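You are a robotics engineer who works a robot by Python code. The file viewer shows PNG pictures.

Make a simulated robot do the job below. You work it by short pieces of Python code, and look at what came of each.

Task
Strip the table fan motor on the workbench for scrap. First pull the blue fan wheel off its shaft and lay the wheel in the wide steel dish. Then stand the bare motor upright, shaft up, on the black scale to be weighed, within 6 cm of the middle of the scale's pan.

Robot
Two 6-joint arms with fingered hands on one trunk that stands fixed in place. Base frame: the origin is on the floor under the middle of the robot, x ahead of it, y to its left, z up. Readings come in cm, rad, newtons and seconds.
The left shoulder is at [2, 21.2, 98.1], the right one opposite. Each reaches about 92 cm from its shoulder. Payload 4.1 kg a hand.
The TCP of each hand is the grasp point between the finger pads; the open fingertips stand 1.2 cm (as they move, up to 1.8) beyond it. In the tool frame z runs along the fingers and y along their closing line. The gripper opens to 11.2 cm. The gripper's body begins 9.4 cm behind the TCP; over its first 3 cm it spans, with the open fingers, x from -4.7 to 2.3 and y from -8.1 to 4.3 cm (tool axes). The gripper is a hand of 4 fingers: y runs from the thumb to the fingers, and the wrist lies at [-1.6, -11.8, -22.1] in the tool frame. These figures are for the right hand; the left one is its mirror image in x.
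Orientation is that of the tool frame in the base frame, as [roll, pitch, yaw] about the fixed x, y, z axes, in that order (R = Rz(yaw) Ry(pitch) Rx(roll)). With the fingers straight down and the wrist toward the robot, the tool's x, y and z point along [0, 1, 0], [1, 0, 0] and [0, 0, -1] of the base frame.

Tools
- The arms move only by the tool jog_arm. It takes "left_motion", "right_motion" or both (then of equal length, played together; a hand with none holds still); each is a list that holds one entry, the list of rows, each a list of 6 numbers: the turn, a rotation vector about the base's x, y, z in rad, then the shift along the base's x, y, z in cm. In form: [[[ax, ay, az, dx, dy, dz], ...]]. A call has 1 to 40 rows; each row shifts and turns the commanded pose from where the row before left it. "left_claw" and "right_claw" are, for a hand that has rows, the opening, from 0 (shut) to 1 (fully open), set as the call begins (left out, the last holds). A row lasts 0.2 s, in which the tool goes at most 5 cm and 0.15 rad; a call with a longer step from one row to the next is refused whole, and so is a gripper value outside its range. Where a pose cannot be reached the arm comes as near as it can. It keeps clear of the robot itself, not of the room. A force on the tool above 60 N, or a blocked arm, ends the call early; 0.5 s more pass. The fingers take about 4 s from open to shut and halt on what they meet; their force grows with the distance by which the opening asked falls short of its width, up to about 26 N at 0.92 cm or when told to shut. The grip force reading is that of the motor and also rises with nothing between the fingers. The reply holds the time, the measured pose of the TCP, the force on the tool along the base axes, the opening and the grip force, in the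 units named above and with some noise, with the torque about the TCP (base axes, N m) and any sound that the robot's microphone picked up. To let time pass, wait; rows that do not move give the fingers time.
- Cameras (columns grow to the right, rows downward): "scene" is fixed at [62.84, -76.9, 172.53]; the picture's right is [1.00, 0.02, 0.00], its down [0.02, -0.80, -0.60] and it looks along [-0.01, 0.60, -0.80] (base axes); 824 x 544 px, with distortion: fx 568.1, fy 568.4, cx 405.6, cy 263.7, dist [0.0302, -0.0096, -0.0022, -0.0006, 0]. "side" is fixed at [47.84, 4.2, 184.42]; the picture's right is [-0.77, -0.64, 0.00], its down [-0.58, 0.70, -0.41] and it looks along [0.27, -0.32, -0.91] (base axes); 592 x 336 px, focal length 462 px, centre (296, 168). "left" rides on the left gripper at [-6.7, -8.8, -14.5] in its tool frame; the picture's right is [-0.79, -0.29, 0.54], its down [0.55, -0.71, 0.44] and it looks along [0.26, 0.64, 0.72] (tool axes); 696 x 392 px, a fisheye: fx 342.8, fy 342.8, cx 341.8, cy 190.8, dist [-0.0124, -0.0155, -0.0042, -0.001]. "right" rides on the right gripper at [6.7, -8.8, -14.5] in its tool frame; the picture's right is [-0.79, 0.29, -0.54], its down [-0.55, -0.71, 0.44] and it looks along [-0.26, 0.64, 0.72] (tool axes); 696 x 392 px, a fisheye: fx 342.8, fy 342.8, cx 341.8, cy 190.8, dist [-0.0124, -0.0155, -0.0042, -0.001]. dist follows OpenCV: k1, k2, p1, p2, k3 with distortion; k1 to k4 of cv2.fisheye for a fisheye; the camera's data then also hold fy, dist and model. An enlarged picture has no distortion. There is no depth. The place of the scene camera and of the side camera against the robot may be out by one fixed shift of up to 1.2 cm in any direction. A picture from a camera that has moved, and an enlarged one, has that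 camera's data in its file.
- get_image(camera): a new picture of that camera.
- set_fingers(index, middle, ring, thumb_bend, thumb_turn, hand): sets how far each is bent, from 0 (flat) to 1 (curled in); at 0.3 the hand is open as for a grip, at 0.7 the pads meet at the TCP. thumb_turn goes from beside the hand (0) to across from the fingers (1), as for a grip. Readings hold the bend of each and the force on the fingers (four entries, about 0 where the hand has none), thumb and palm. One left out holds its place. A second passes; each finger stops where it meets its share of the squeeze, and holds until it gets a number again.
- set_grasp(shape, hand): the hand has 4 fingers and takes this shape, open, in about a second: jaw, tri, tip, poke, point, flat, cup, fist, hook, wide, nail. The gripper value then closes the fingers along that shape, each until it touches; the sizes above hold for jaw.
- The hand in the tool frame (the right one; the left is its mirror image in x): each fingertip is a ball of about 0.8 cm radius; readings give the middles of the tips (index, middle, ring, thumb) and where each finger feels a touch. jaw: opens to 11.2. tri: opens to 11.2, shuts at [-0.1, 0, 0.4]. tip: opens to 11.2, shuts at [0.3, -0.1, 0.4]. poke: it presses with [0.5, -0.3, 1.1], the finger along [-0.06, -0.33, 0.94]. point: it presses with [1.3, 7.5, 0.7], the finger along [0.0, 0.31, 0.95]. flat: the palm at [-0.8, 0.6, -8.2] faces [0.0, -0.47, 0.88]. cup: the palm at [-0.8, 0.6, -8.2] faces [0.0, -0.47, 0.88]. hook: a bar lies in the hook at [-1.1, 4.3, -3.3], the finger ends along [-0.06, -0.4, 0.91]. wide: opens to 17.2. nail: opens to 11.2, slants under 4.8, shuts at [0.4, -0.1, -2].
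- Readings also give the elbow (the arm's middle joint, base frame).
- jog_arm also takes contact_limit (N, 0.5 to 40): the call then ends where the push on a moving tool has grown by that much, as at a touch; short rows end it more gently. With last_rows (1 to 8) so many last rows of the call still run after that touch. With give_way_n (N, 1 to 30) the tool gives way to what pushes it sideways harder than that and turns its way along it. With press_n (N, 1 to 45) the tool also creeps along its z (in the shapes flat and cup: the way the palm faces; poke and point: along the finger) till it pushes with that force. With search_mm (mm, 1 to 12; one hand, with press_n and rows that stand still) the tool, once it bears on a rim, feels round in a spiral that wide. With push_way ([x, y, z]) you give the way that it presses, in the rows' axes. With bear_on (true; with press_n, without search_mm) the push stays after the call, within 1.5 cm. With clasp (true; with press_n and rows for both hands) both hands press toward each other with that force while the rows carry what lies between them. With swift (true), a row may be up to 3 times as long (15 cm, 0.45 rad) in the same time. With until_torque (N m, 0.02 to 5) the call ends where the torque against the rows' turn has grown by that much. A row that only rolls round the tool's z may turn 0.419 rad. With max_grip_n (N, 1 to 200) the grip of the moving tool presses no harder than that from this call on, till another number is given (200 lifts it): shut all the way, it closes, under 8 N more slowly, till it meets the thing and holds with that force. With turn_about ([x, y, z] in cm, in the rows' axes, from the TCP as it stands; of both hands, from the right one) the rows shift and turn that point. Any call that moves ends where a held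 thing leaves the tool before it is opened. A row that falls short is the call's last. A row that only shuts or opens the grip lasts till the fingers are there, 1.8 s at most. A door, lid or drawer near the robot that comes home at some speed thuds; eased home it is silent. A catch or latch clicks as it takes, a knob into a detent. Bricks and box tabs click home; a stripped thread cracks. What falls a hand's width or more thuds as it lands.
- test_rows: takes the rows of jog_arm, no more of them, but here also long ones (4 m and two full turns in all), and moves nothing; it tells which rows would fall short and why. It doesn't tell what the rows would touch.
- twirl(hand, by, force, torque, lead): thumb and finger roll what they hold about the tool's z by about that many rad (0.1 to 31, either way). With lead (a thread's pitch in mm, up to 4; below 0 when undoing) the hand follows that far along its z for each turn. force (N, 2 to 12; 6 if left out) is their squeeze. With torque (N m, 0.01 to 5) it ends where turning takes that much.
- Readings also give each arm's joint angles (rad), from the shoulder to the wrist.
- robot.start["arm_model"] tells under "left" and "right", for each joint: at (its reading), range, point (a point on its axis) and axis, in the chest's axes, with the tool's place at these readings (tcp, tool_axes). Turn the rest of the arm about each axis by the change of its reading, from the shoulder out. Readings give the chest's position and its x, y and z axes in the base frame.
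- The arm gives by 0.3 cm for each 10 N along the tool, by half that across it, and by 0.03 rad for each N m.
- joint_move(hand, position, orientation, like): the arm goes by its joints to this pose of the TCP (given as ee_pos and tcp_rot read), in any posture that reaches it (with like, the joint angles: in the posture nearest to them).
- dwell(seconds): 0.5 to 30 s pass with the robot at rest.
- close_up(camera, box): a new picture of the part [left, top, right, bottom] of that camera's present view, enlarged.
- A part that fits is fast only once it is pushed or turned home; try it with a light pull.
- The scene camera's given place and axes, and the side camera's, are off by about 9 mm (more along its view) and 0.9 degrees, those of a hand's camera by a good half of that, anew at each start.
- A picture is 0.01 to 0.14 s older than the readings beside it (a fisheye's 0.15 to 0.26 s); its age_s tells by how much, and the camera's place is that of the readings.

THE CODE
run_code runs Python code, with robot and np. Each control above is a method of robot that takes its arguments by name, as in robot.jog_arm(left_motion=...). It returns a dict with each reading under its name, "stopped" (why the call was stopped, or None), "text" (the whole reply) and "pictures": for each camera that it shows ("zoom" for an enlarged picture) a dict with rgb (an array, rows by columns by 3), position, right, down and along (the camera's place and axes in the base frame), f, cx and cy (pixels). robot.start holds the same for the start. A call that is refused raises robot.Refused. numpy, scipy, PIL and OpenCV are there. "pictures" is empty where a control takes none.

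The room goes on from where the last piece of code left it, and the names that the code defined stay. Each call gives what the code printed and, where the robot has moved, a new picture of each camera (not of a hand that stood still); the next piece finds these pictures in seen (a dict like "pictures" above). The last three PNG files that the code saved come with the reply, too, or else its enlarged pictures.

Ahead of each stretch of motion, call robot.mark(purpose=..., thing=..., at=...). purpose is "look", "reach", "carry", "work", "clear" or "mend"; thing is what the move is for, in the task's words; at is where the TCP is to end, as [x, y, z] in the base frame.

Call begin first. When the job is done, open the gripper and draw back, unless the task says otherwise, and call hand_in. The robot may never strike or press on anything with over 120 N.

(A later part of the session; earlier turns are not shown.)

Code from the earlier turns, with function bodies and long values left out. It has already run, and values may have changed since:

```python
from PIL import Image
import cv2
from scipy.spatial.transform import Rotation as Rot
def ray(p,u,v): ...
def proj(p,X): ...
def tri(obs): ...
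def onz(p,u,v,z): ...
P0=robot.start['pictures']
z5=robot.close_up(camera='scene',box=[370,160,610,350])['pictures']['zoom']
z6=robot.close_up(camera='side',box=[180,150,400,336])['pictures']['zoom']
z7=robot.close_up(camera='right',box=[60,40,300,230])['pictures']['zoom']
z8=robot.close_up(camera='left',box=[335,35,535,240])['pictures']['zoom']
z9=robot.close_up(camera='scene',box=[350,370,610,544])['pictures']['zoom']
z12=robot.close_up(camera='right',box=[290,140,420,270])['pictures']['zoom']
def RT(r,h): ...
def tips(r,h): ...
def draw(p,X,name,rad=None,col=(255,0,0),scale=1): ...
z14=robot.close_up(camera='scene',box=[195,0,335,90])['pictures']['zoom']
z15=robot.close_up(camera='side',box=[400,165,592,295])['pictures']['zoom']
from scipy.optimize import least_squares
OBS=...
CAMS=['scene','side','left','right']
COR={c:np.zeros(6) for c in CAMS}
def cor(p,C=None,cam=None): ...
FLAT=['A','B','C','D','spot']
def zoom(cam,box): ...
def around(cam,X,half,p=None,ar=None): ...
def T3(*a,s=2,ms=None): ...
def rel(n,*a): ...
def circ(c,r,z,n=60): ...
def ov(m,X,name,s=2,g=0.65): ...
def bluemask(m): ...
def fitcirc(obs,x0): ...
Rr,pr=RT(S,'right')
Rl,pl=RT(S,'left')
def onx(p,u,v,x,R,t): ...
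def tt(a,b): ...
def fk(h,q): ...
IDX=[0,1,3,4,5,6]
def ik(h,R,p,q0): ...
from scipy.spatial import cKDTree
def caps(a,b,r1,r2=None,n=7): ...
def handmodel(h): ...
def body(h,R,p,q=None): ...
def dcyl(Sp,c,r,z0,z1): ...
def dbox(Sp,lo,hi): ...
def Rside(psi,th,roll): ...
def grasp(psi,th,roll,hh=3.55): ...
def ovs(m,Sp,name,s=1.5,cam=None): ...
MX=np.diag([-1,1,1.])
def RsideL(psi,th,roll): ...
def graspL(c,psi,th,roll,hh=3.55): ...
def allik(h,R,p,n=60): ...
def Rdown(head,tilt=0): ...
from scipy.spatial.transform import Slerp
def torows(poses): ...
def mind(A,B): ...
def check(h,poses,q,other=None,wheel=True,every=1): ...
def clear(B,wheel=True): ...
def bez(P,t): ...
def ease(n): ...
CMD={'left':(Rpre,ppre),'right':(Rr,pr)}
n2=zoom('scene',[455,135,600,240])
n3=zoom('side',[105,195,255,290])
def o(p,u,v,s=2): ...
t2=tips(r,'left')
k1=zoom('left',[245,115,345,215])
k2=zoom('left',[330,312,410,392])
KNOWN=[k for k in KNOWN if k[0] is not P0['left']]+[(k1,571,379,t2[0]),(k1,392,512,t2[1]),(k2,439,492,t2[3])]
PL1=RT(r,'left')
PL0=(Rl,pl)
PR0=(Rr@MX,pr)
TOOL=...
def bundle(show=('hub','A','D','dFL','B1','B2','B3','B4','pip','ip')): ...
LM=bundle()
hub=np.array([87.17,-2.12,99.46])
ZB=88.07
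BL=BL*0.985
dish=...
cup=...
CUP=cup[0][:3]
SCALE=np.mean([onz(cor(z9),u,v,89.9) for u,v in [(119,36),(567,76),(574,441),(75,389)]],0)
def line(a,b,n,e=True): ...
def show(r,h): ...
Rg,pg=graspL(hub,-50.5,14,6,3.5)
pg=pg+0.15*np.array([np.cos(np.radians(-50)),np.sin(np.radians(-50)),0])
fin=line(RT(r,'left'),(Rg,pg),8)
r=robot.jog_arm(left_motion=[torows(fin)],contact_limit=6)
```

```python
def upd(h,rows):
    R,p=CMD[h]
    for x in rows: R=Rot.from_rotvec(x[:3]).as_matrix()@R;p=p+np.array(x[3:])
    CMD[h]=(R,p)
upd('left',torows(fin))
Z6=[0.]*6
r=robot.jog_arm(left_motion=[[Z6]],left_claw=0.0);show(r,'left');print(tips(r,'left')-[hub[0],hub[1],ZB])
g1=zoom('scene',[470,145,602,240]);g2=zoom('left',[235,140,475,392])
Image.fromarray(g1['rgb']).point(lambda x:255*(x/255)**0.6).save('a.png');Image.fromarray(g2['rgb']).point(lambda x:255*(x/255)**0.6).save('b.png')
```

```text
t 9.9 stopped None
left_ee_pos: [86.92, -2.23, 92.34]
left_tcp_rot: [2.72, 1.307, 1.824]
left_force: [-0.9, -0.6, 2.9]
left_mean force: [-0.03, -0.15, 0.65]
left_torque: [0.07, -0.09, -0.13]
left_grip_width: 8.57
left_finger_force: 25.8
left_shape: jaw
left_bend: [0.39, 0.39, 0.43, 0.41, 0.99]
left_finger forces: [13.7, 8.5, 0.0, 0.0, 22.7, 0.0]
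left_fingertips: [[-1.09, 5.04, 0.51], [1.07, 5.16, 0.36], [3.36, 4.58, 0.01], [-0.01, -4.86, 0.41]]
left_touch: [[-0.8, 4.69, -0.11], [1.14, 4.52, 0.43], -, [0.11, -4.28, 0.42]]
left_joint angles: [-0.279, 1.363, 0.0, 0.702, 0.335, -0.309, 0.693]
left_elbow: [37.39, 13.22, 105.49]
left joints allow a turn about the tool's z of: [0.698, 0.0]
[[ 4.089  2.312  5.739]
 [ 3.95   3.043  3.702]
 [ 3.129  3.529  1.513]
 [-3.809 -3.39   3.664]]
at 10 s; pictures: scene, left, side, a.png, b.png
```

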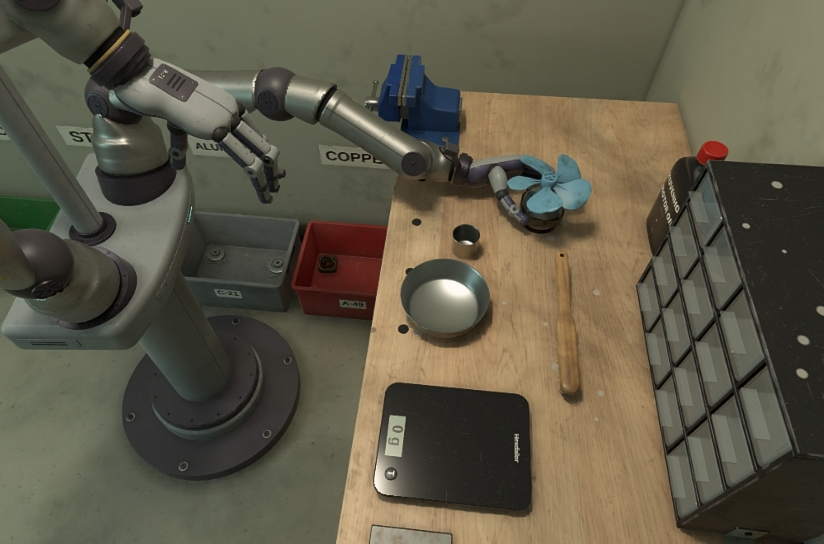

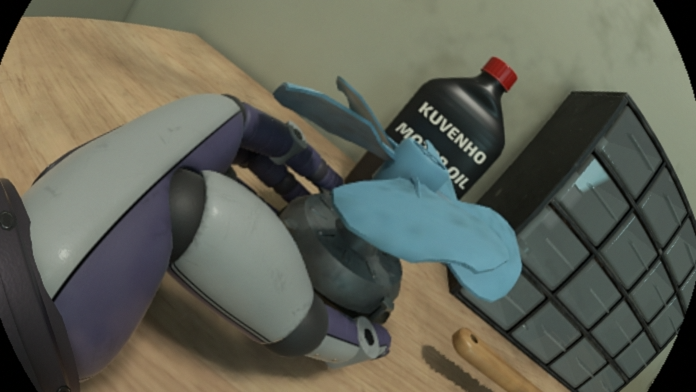

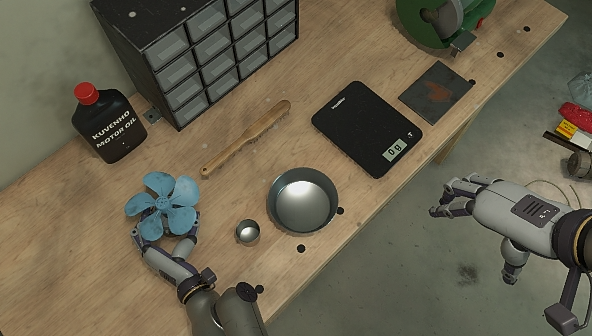

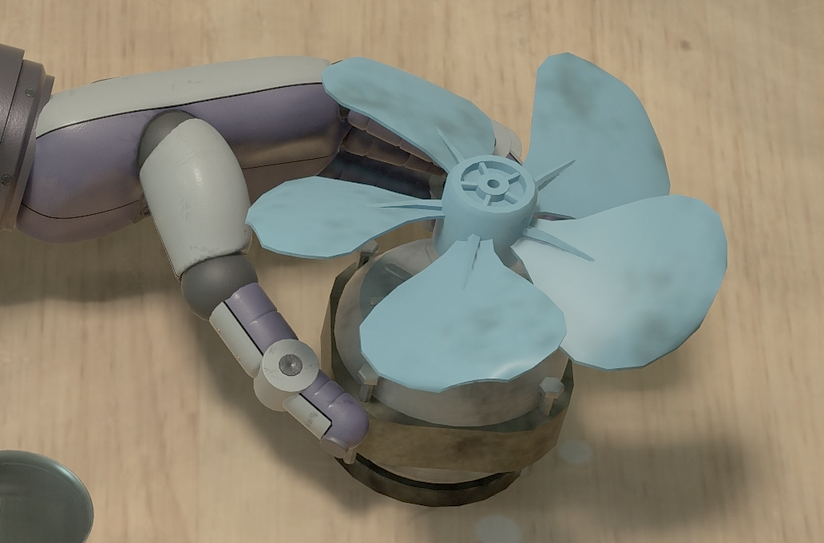

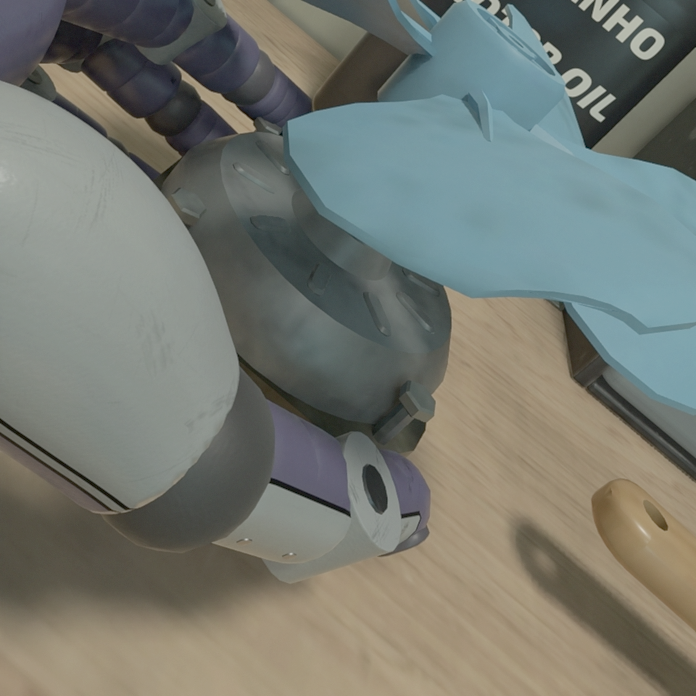

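```python
WORK=np.array([66.3,2.3])
Rm,pm=RT(r,'left');MOT_T=Rm.T@(np.array([hub[0],hub[1],ZB])-pm);UP_T=Rm.T@np.array([0,0,1.]);GRIP0=(Rm,pm)
Rc_,pc_=CMD['left']
Rz=lambda d:Rot.from_euler('z',d,degrees=True).as_matrix()
Rw=Rz(30)@Rc_;pw=np.array([WORK[0],WORK[1],ZB])-Rz(30)@Rm@MOT_T
robot.mark(purpose='carry',thing='fan motor',at=[float(x) for x in pw])
rows=[[0,0,0,0,0,.3],[0,0,0,-.05,0,.5],[0,0,0,-.2,.05,.6],[0,0,0,-.5,.1,.5],[0,0,0,-.6,.15,.3]]
r=robot.jog_arm(left_motion=[rows]);upd('left',rows);show(r,'left');print(CMD['left'][1])
g1=zoom('scene',[465,140,597,235]);g2=zoom('left',[235,140,475,392])
Image.fromarray(g1['rgb']).point(lambda x:255*(x/255)**0.6).save('a.png');Image.fromarray(g2['rgb']).point(lambda x:255*(x/255)**0.6).save('b.png')
```

```text
t 11.5 stopped None
left_ee_pos: [85.47, -1.78, 94.37]
left_tcp_rot: [2.744, 1.309, 1.851]
left_force: [-0.2, 0.0, -8.4]
left_torque: [0.01, 0.03, -0.02]
left_grip_width: 8.09
left_finger_force: 25.7
left_shape: jaw
left_bend: [0.44, 0.38, 0.42, 0.43, 0.99]
left_finger forces: [11.2, 13.2, 7.1, 0.0, 22.0, 0.0]
left_fingertips: [[-0.95, 4.21, 0.48], [1.08, 5.25, 0.35], [3.22, 4.8, -0.03], [-0.11, -4.52, 0.38]]
left_touch: [[-0.64, 4.06, 0.32], [1.06, 4.84, 0.39], [2.98, 4.4, 0.0], [0.05, -4.1, 0.39]]
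left_joint angles: [-0.293, 1.267, 0.0, 0.852, 0.333, -0.363, 0.707]
left_elbow: [37.1, 13.85, 108.71]
left joints allow a turn about the tool's z of: [1.047, 0.0]
[85.54  -1.751 94.438]
at 12 s; pictures: scene, left, side, a.png, b.png
```

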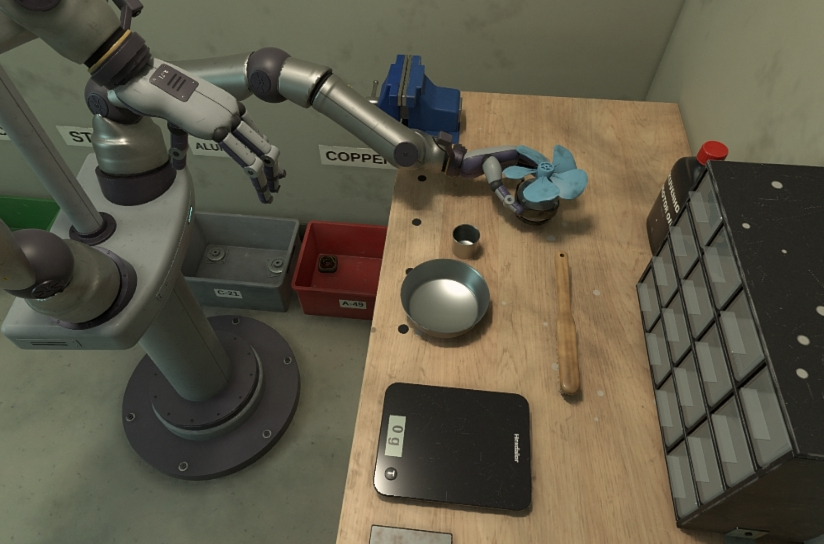

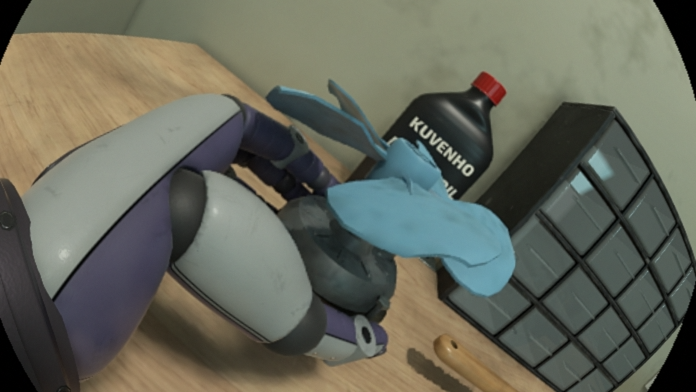

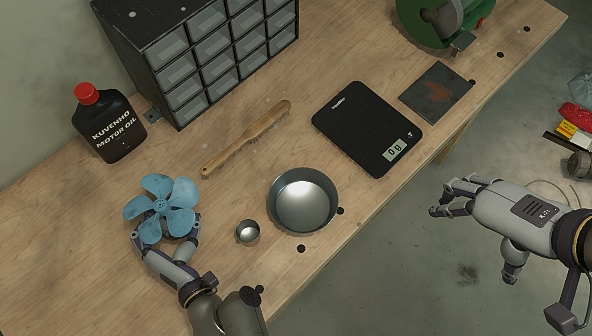

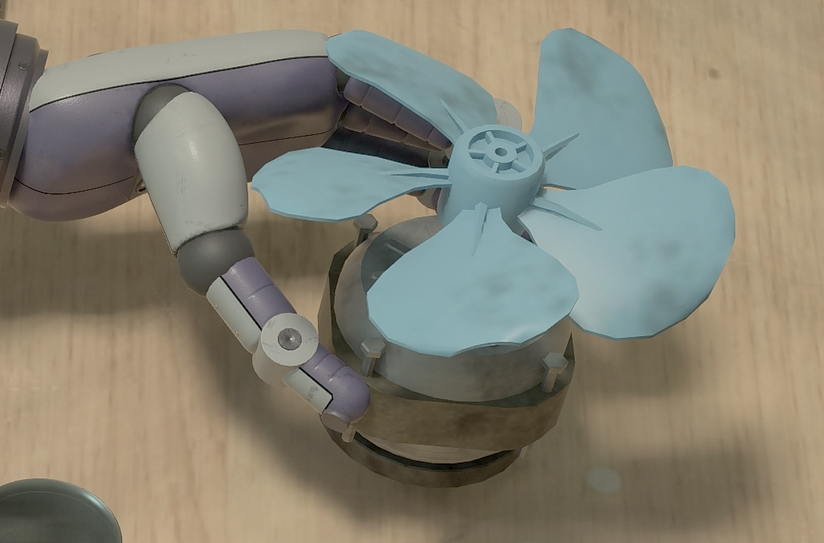

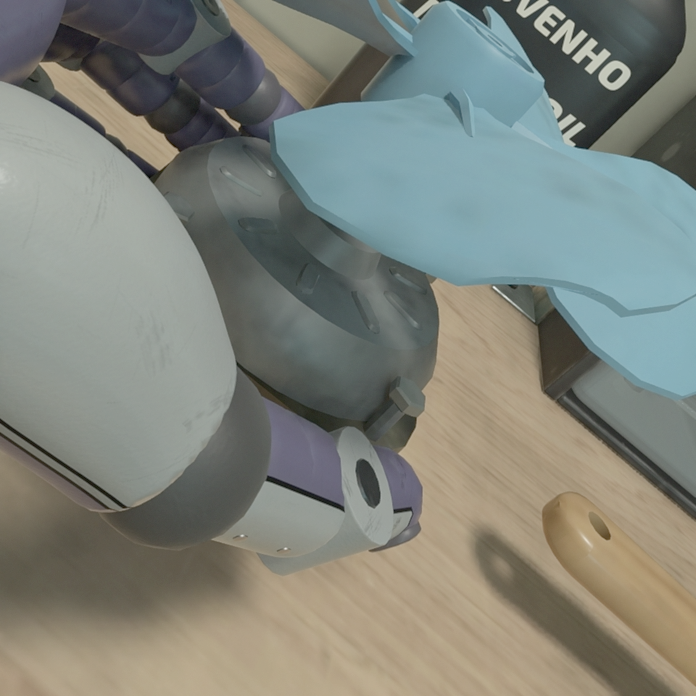

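```python
base0=np.array([hub[0],hub[1],ZB])
MP={k:LM[k]-base0 for k in('hub','B1','B2','B3','B4')}
MP['B1e']=T3((436,945),(1240,985),(716,1160))[0]-base0
MP['rA']=T3((478,386),(724,718),(621,553))[0]-base0;MP['rB']=T3((688,568),(845,430),(968,635))[0]-base0;MP['rC']=T3((972,505),(637,387),(985,439))[0]-base0
MP['rD']=Rz(72)@MP['rC'];MP['rE']=Rz(-72)@MP['rA']
print(MP)
def fitpose(obs,t0,yaw0=0,M=None):
    M=M or MP
    def res(x):
        R=Rot.from_rotvec(x[:3]).as_matrix();out=[]
        for k,p,u,v in obs:
            o_,d=ray(cor(p),u,v);out+=list(np.cross(R@M[k]+x[3:]-o_,d))
        return out
    s=least_squares(res,np.r_[0,0,np.radians(yaw0),t0]);R=Rot.from_rotvec(s.x[:3]).as_matrix()
    print('base',s.x[3:],'up',R[:,2],'yaw %.1f'%np.degrees(np.arctan2(R[1,0],R[0,0])),'hub',R@M['hub']+s.x[3:],'res',np.linalg.norm(np.reshape(s.fun,(-1,3)),axis=1).round(2))
    return R,s.x[3:]
Ro,to=fitpose([('hub',g1,501.5,152),('B1',g1,373,345),('B2',g1,365,221),('B3',g1,556,359),('B1e',g1,346,437),('rC',g1,602,229),('rD',g1,579,133),('B1',g2,410,394),('hub',g2,497,40)],base0)
Rm,pm=RT(r,'left');print(Rm@MOT_T+pm,Rm@UP_T)
```

```text
{'hub': array([ 0.031,  0.008, 11.388]), 'B1': array([-3.188, -2.615,  5.462]), 'B2': array([-2.581,  3.147,  5.461]), 'B3': array([ 2.565, -3.158,  5.545]), 'B4': array([3.112, 2.601, 5.527]), 'B1e': array([-3.145, -2.633,  1.202]), 'rA': array([-3.737,  0.062, 10.355]), 'rB': array([-1.205, -3.553, 10.342]), 'rC': array([ 2.992, -2.279, 10.339]), 'rD': array([ 3.092,  2.142, 10.339]), 'rE': array([-1.096,  3.573, 10.355])}
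base [85.831 -1.478 89.821] up [0.041 0.014 0.999] yaw 1.5 hub [ 86.332  -1.316 101.197] res [0.02 0.05 0.05 0.04 0.05 0.05 0.03 0.04 0.06]
[85.696 -1.684 90.098] [0.005 0.004 1.   ]
at 12 s; pictures: none, as the robot has not moved
```

```python
OBJ_T=(Rm.T@Ro,Rm.T@(to-pm))
def hand_for(Robj,tobj,OT):
    R=Robj@OT[0].T;return R,np.array(tobj)-R@OT[1]
Rw,pw=hand_for(Rz(30),[WORK[0],WORK[1],ZB+0.5],OBJ_T)
def curve(a,b,mids,n):
    sl=Slerp([0,1],Rot.from_matrix([a[0],b[0]]));return [(sl(min(1,t)).as_matrix(),bez([a[1]]+list(mids)+[b[1]],t)) for t in ease(n)]
N=18
PLc=curve((Rm,pm),(Rw,pw),[pm+[-7,2,0.6],pw+[5,0,2.2]],N)
hubW=np.array([WORK[0],WORK[1],ZB+11.39])
Rh=Rdown(10);ph=hubW+[0,0,4.5]
PRc=curve(CMD['right'],(Rh,ph),[pr+[8,8,-1],ph+[-3,-3,7]],N)
ql=np.array(r['left_joint angles']);qr=np.array(r['right_joint angles'])
for a,b in zip(PLc,PRc):
    ql,e1=ik('left',*a,ql);qr,e2=ik('right',*b,qr);A=body('left',*a,ql);B=body('right',*b,qr)
    mb=a[0]@OBJ_T[1]+a[1]
    print(a[1].round(1),ql[IDX].round(2),round(e1,2),round(e2,2),{k:v for k,v in clear(A,False).items() if v[0]<5},mind(A,B),'mot-cup %.1f'%(np.hypot(*(mb-CUP)[:2])-7),'R-wheel %.1f'%min(dcyl(v,mb,7.5,mb[2],mb[2]+11.5) for v in B.values()))
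print(np.linalg.norm(np.array(torows(PRc))[:,3:],axis=1).max())
print(robot.test_rows(left_motion=[torows(PLc)],right_motion=[torows(PRc)])['text'])
```

```text
[85.5 -1.8 94.4] [-0.29  1.27  0.86  0.33 -0.37  0.71] 0.0 0.0 {'bench': (2.8, 'ring')} (31.7, 'fore', 'index') mot-cup 8.8 R-wheel 42.6
[85.  -1.7 94.4] [-0.3   1.25  0.9   0.34 -0.4   0.71] 0.0 0.0 {'bench': (2.8, 'ring')} (31.0, 'fore', 'index') mot-cup 8.5 R-wheel 41.7
[84.3 -1.5 94.5] [-0.3   1.22  0.96  0.36 -0.45  0.7 ] 0.0 0.0 {'bench': (2.9, 'ring')} (29.9, 'fore', 'index') mot-cup 8.0 R-wheel 40.1
[83.4 -1.2 94.5] [-0.31  1.19  1.03  0.38 -0.5   0.69] 0.0 0.0 {'cup': (4.4, 'thumb'), 'bench': (3.0, 'ring')} (28.3, 'upper', 'cam') mot-cup 7.5 R-wheel 37.9
[82.3 -0.9 94.6] [-0.32  1.16  1.11  0.41 -0.57  0.67] 0.0 0.0 {'cup': (3.7, 'thumb'), 'bench': (3.1, 'ring')} (26.2, 'fore', 'cam') mot-cup 6.8 R-wheel 35.0
[81.  -0.6 94.7] [-0.34  1.13  1.19  0.44 -0.64  0.66] 0.0 0.0 {'cup': (3.0, 'thumb'), 'bench': (3.2, 'ring')} (23.8, 'fore', 'thumb') mot-cup 6.1 R-wheel 31.7
[79.6 -0.3 94.8] [-0.35  1.1   1.27  0.48 -0.71  0.66] 0.0 0.0 {'cup': (2.5, 'thumb'), 'bench': (3.3, 'ring')} (20.7, 'cam', 'index') mot-cup 5.5 R-wheel 27.8
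[78.1  0.1 94.8] [-0.37  1.07  1.35  0.51 -0.78  0.65] 0.0 0.0 {'cup': (2.2, 'thumb'), 'bench': (3.3, 'ring')} (16.9, 'cam', 'index') mot-cup 4.9 R-wheel 23.7
[76.5  0.4 94.8] [-0.39  1.05  1.42  0.55 -0.86  0.65] 0.0 0.0 {'cup': (2.1, 'thumb'), 'bench': (3.4, 'ring')} (13.4, 'cam', 'index') mot-cup 4.5 R-wheel 19.4
[75.   0.7 94.8] [-0.41  1.03  1.49  0.59 -0.93  0.64] 0.0 0.0 {'cup': (2.3, 'thumb'), 'bench': (3.4, 'ring')} (10.8, 'cam', 'index') mot-cup 4.3 R-wheel 15.3
[73.5  1.  94.7] [-0.43  1.02  1.54  0.63 -1.    0.65] 0.0 0.0 {'cup': (2.8, 'thumb'), 'bench': (3.3, 'ring')} (9.4, 'cam', 'thumb') mot-cup 4.3 R-wheel 11.7
[72.   1.2 94.6] [-0.45  1.01  1.59  0.67 -1.06  0.65] 0.0 0.0 {'cup': (3.4, 'thumb'), 'bench': (3.2, 'ring')} (5.8, 'cam', 'thumb') mot-cup 4.5 R-wheel 9.2
[70.7  1.4 94.4] [-0.47  1.01  1.63  0.71 -1.12  0.66] 0.0 0.0 {'cup': (4.1, 'thumb'), 'bench': (3.0, 'ring')} (3.7, 'cam', 'thumb') mot-cup 4.8 R-wheel 7.6
[69.5  1.5 94.2] [-0.49  1.01  1.66  0.75 -1.17  0.66] 0.0 0.0 {'cup': (4.8, 'thumb'), 'bench': (2.8, 'ring')} (3.2, 'cam', 'thumb') mot-cup 5.1 R-wheel 6.3
[68.4  1.6 93.9] [-0.51  1.02  1.68  0.79 -1.22  0.67] 0.0 0.0 {'bench': (2.6, 'ring')} (3.7, 'cam', 'thumb') mot-cup 5.5 R-wheel 5.1
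[67.5  1.7 93.7] [-0.53  1.02  1.7   0.82 -1.25  0.68] 0.0 0.0 {'bench': (2.3, 'ring')} (4.8, 'cam', 'thumb') mot-cup 5.8 R-wheel 4.2
[66.8  1.7 93.4] [-0.54  1.03  1.71  0.84 -1.28  0.68] 0.0 0.0 {'bench': (2.1, 'ring')} (5.9, 'cam', 'thumb') mot-cup 6.1 R-wheel 3.5
[66.3  1.7 93.2] [-0.55  1.03  1.71  0.86 -1.3   0.69] 0.0 0.0 {'bench': (1.9, 'ring')} (6.7, 'cam', 'thumb') mot-cup 6.4 R-wheel 2.9
[66.   1.7 93.1] [-0.56  1.04  1.72  0.88 -1.32  0.69] 0.0 0.0 {'bench': (1.8, 'ring')} (6.7, 'palm', 'thumb') mot-cup 6.5 R-wheel 2.6
3.791636239179722
every row is in reach
left fingertips at the last pose, as now bent (base frame): [[68.4, 5.2, 94.6], [68.4, 6.6, 92.7], [67.5, 6.7, 90.6], [64.7, -2.7, 92.5]]
right fingertips at the last pose, as now bent (base frame): [[72.2, 4.6, 103.6], [72.7, 2.3, 103.6], [73.1, 0.0, 104.0], [59.9, 1.2, 103.7]]
at 12 s; pictures: scene, side
```

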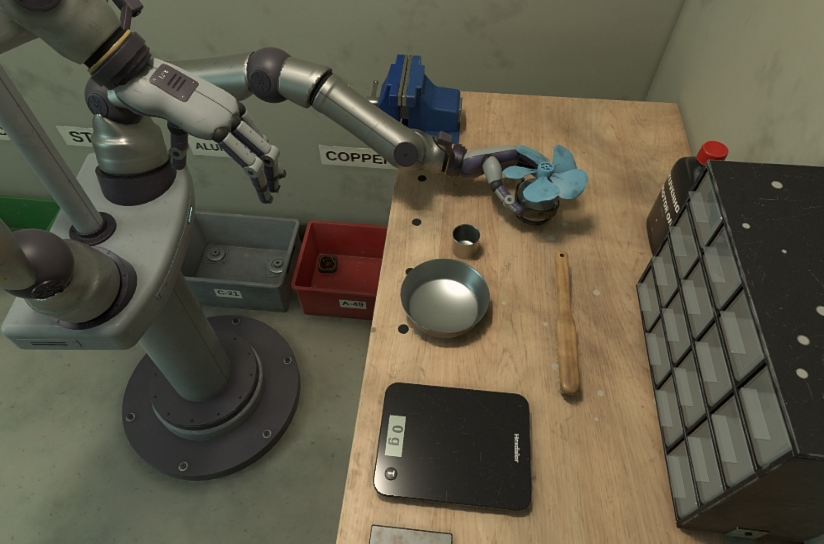

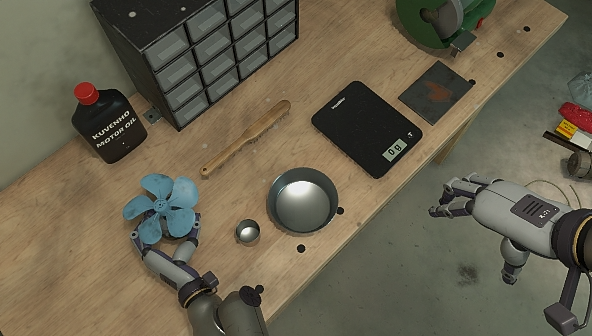

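```python
PLc=curve((Rm,pm),(Rw,pw),[pm+[-7,2.8,0.3],pw+[5,0.6,1.9]],14)
rows=torows(PLc);r=robot.jog_arm(left_motion=[rows]);upd('left',rows);show(r,'left')
if r['stopped'] is None and r['left_force'][2]<-5:
    rows=[[0,0,0,0,0,-.15]]*6
    r=robot.jog_arm(left_motion=[rows],contact_limit=7);show(r,'left')
```

```text
t 14.8 stopped None
left_ee_pos: [66.12, 1.69, 93.12]
left_tcp_rot: [2.587, 1.302, 2.194]
left_force: [0.4, 0.0, -8.7]
left_torque: [-0.04, 0.05, 0.05]
left_grip_width: 8.09
left_finger_force: 26.0
left_shape: jaw
left_bend: [0.44, 0.38, 0.41, 0.43, 0.99]
left_finger forces: [10.1, 12.2, 7.6, 0.0, 21.5, 0.0]
left_fingertips: [[-0.95, 4.21, 0.48], [1.08, 5.25, 0.35], [3.22, 4.8, -0.03], [-0.11, -4.52, 0.38]]
left_touch: [[-0.51, 4.2, 0.34], [0.98, 4.76, 0.45], [2.93, 4.37, 0.02], [-0.01, -4.08, 0.43]]
left_joint angles: [-0.555, 1.035, 0.0, 1.712, 0.876, -1.311, 0.684]
left_elbow: [30.59, 9.91, 119.21]
left joints allow a turn about the tool's z of: [4.014, -1.745]
t 16.8 stopped stopped in row 6 (left hand): the force on the tool changed by as much as was asked; the commanded pose now lies on the row's line, as far along as the tool got
left_ee_pos: [66.12, 1.58, 92.59]
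left_tcp_rot: [2.567, 1.3, 2.173]
left_force: [0.1, -0.3, -5.5]
left_torque: [0.11, 0.08, -0.06]
left_grip_width: 8.11
left_finger_force: 26.5
left_shape: jaw
left_bend: [0.44, 0.38, 0.42, 0.43, 0.99]
left_finger forces: [11.2, 12.5, 7.7, 0.0, 21.0, 0.0]
left_fingertips: [[-0.95, 4.21, 0.48], [1.08, 5.25, 0.35], [3.22, 4.8, -0.03], [-0.01, -4.68, 0.43]]
left_touch: [[-0.58, 4.23, 0.14], [1.0, 4.81, 0.39], [2.91, 4.42, 0.01], [0.04, -4.11, 0.42]]
left_joint angles: [-0.552, 1.051, 0.0, 1.716, 0.864, -1.325, 0.696]
left_elbow: [31.05, 9.77, 118.32]
left joints allow a turn about the tool's z of: [4.014, -1.92]
stopped in row 6 (left hand): the force on the tool changed by as much as was asked; the commanded pose now lies on the row's line, as far along as the tool got
at 17 s; pictures: scene, left, side
```

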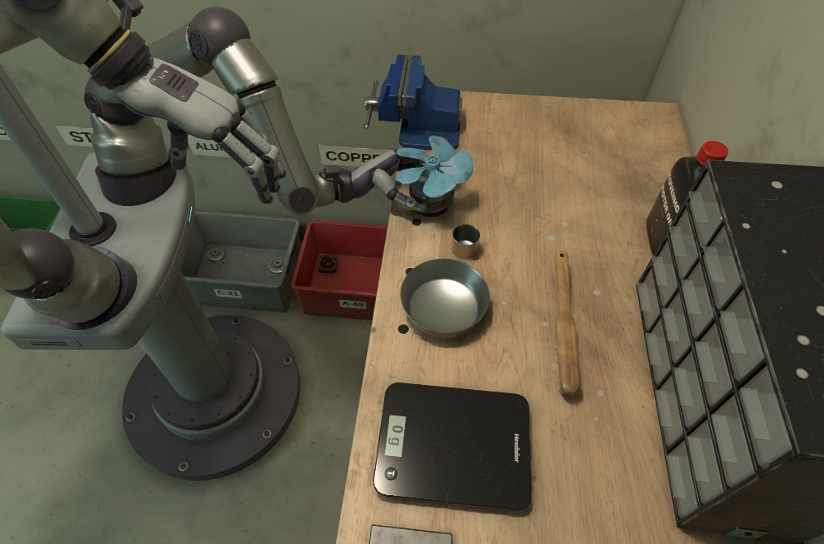

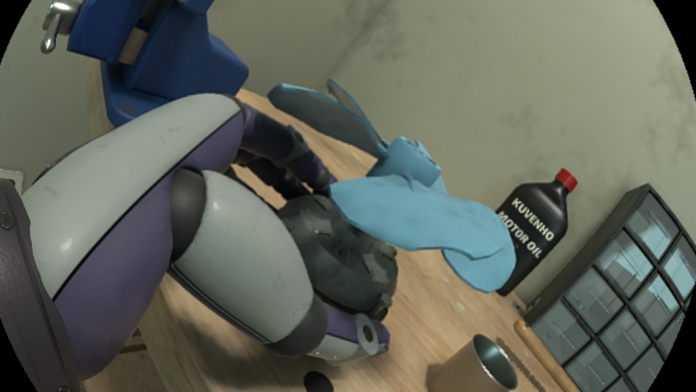

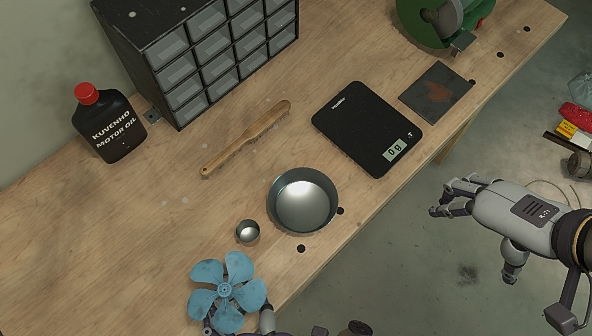

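```python
CMD['left']=RT(r,'left')
g1=zoom('scene',[368,130,500,222]);g2=zoom('side',[160,245,300,336]);g3=around('right',hubW-[0,0,3],55,p=P0['right'])
for i,m in enumerate((g1,g2,g3)):
    Image.fromarray(m['rgb']).resize((m['rgb'].shape[1]*2,m['rgb'].shape[0]*2),Image.BICUBIC).point(lambda x:255*(x/255)**0.7).save('abc'[i]+'.png')
```

```text
at 17 s; pictures: a.png, b.png, c.png
```

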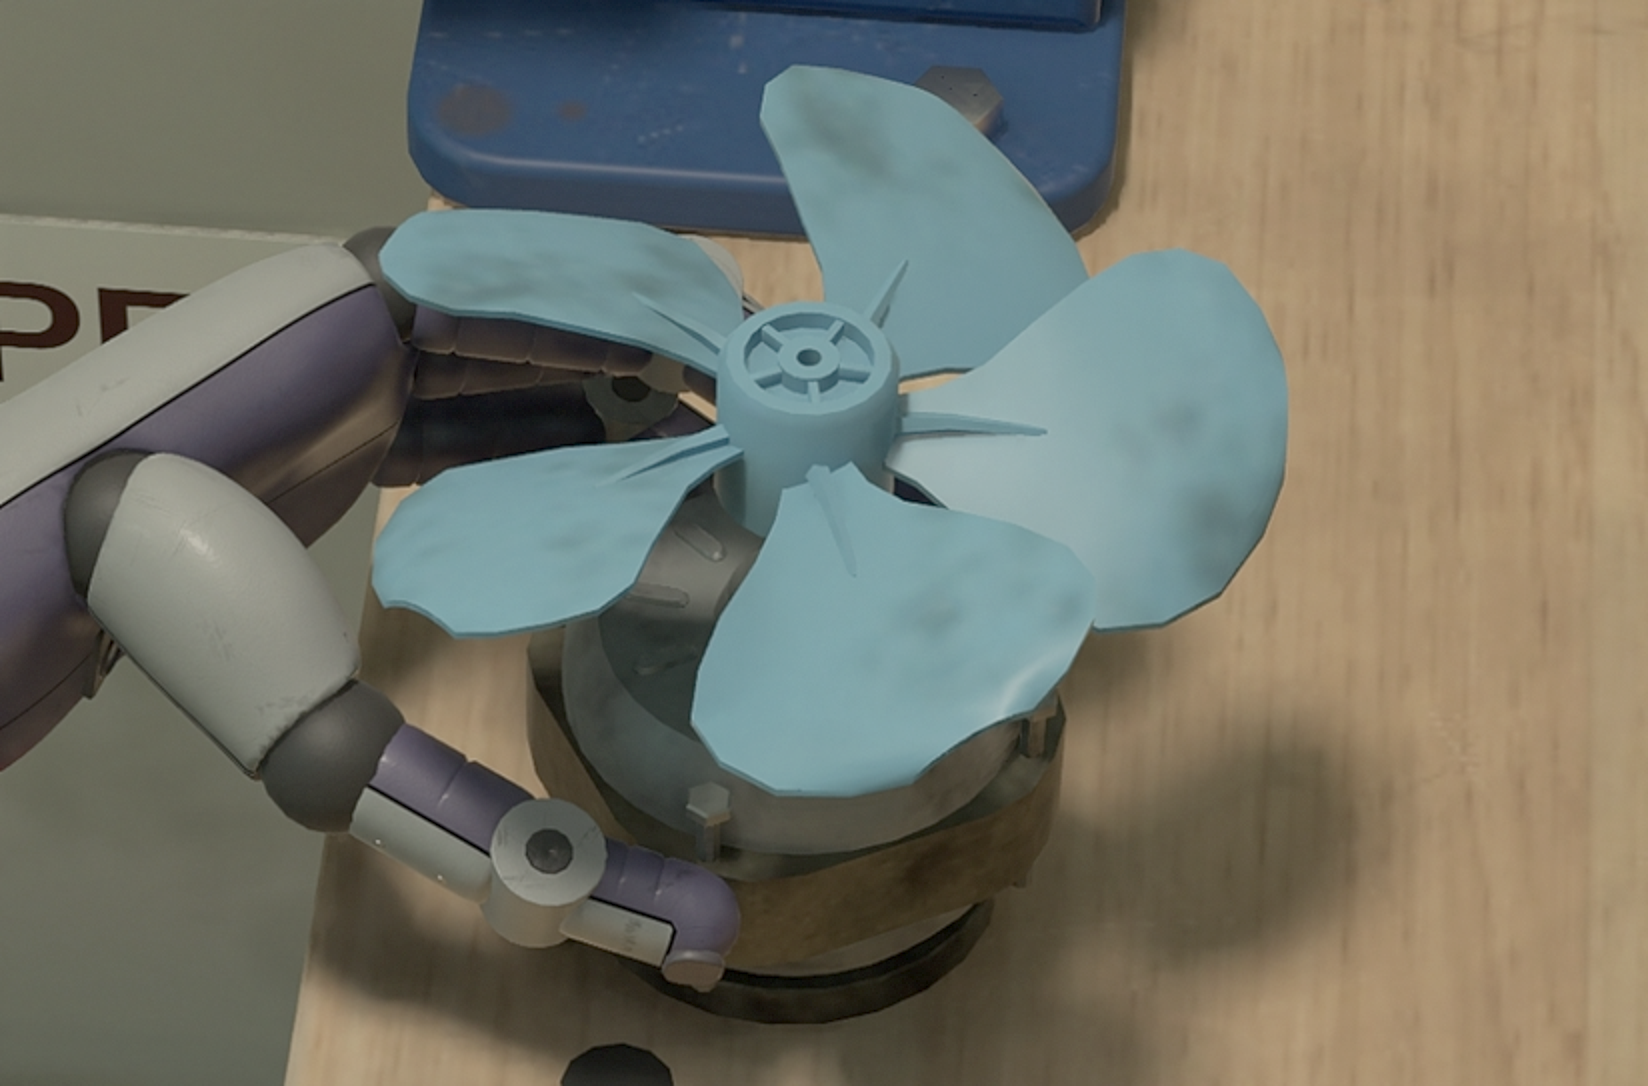

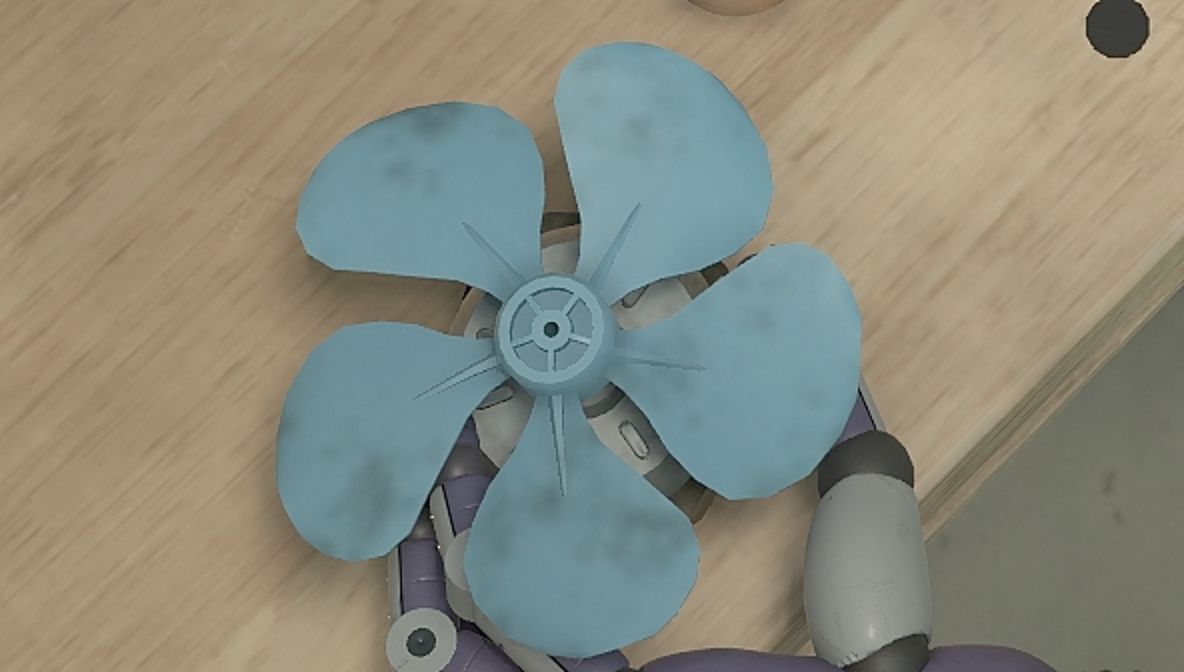

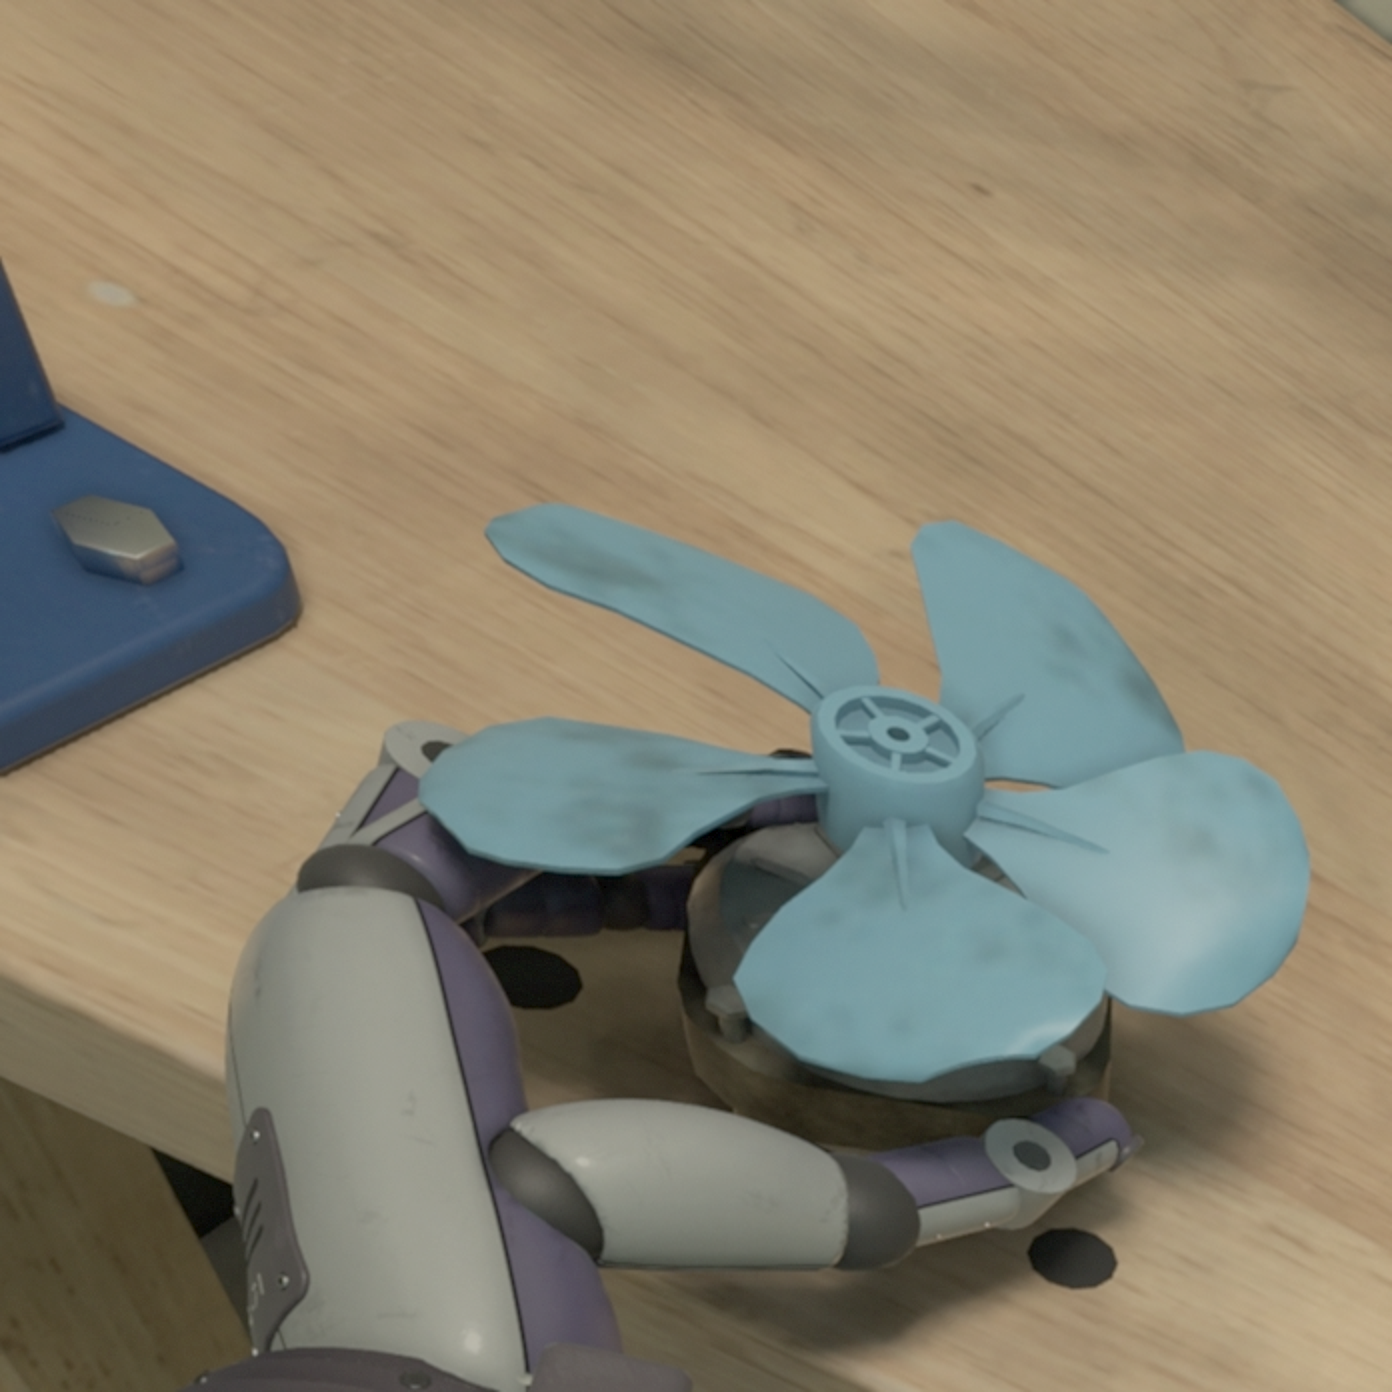

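```python
Ro,to=fitpose([('hub',*o(g1,809,357)),('B1',*o(g1,709,799)),('rB',*o(g1,855,577)),('rC',*o(g1,1047,431)),('rD',*o(g1,907,260)),
 ('hub',*o(g2,551,329)),('rB',*o(g2,640,203)),('rC',*o(g2,463,222)),('rD',*o(g2,414,399)),('rE',*o(g2,564,496)),('rA',*o(g2,706,369)),
 ('hub',*o(g3,897,734)),('rA',*o(g3,904,908)),('rB',*o(g3,1110,851)),('B2',*o(g3,727,997))],[66.3,2.3,ZB],30)
hubW=Ro@MP['hub']+to;yawW=np.degrees(np.arctan2(Ro[1,0],Ro[0,0]))
OBS['hubW']=[o(g1,809,357),o(g2,551,329),o(g3,897,734)]
assert np.linalg.norm(hubW-[66.3,2.3,99.46])<0.8
headW=160+yawW-180
Rh=Rdown(headW);ph=hubW+[0,0,3.2]
PRc=curve(CMD['right'],(Rh,ph),[pr+[8,7,-2],ph+[-2,-3,8]],16)
A=body('left',*CMD['left'],r['left_joint angles']);qr=np.array(r['right_joint angles']);mm=[]
for b in PRc:
    qr,e=ik('right',*b,qr);mm.append(mind(A,body('right',*b,qr))[0])
print(headW,mm);assert min(mm)>2.5
robot.mark(purpose='reach',thing='blue fan wheel',at=[float(x) for x in hubW])
r=robot.set_grasp(shape='tri',hand='right')
rows=torows(PRc);r=robot.jog_arm(right_motion=[rows],right_claw=0.38);upd('right',rows);show(r,'both');print(ph)
```

```text
base [66.436  2.098 88.112] up [-0.008 -0.002  1.   ] yaw 29.2 hub [66.365  2.102 99.499] res [0.03 0.07 0.03 0.01 0.02 0.02 0.02 0.04 0.02 0.06 0.02 0.04 0.02 0.04 0.03]
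9.152110213626571 [22.3, 21.9, 21.0, 19.6, 17.9, 16.0, 14.2, 12.6, 11.0, 8.6, 7.1, 6.1, 6.0, 6.3, 6.7, 6.5, 6.0]
t 21.4 stopped None
left_ee_pos: [66.13, 1.57, 92.59]
left_tcp_rot: [2.567, 1.3, 2.174]
left_force: [0.0, -0.5, -5.7]
left_torque: [0.08, 0.05, 0.03]
left_grip_width: 8.13
left_finger_force: 26.2
left_shape: jaw
left_bend: [0.44, 0.38, 0.41, 0.43, 0.99]
left_finger forces: [11.0, 12.0, 7.2, 0.0, 20.6, 0.0]
left_fingertips: [[-0.95, 4.21, 0.48], [1.08, 5.25, 0.35], [3.22, 4.8, -0.03], [-0.01, -4.68, 0.43]]
left_touch: [[-0.68, 4.18, 0.33], [1.04, 4.8, 0.47], [3.05, 4.41, 0.02], [0.1, -4.11, 0.5]]
left_joint angles: [-0.552, 1.052, 0.0, 1.714, 0.866, -1.325, 0.695]
left_elbow: [31.1, 9.28, 118.57]
right_ee_pos: [66.3, 2.01, 102.61]
right_tcp_rot: [3.14, -0.001, 1.726]
right_force: [-0.1, -0.3, -0.3]
right_torque: [-0.03, 0.0, 0.02]
right_grip_width: 4.28
right_finger_force: 0.1
right_shape: tri
right_bend: [0.54, 0.55, 0.94, 0.54, 1.0]
right_finger forces: [0.0, 0.0, 0.0, 0.0, 0.0, 0.0]
right_fingertips: [[0.91, 2.9, 0.41], [-1.08, 2.89, 0.38], [-2.71, -2.04, -4.54], [-0.1, -2.98, 0.28]]
right_joint angles: [-0.564, 0.862, 0.0, 1.082, -0.684, 0.846, 0.665]
right_elbow: [28.04, -12.83, 123.77]
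right joints allow a turn about the tool's z of: [0.698, -0.698]
[ 66.365   2.102 102.699]
at 21 s; pictures: scene, right, side
```

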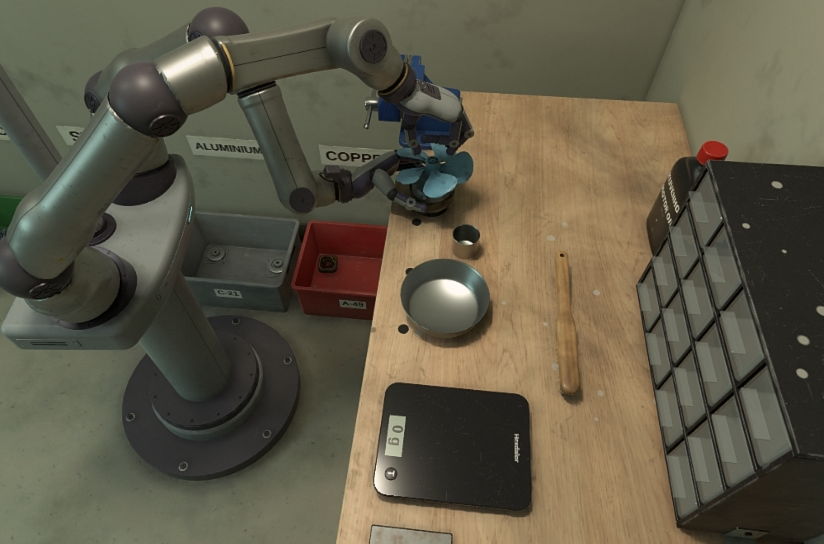

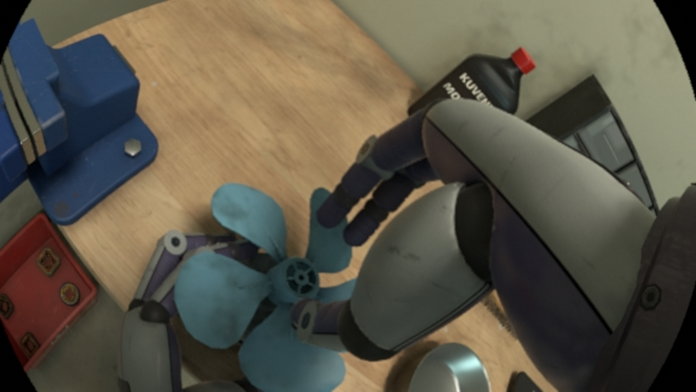

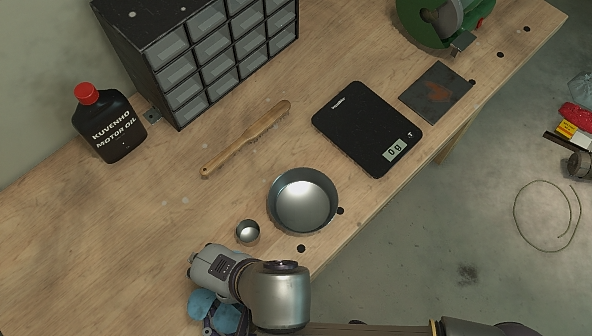

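```python
e1=zoom('scene',[375,105,507,192]);e2=zoom('right',[235,185,395,345]);e3=zoom('left',[350,50,520,220])
t3=tips(r,'right')
def ov2(m,name,s,pts,balls):
    q=cor(m);im=cv2.resize((255*(m['rgb']/255.)**.6).astype(np.uint8),None,fx=s,fy=s,interpolation=cv2.INTER_CUBIC)
    for x,(u,v) in zip(balls,proj(q,balls)): cv2.circle(im,(int(u*s),int(v*s)),abs(int(s*q['f']*.8/((x-q['position'])@q['along']))),(255,0,0),1)
    for u,v in proj(q,pts): cv2.circle(im,(int(u*s),int(v*s)),2,(255,255,0),-1)
    Image.fromarray(im).save(name)
X=np.vstack([circ(hubW,1.23,hubW[2],20),hubW])
ov2(e1,'a.png',1.5,X,t3);ov2(e2,'b.png',1.5,X,t3);ov2(e3,'c.png',1.5,X,t3)
```

```text
at 21 s; pictures: a.png, b.png, c.png
```

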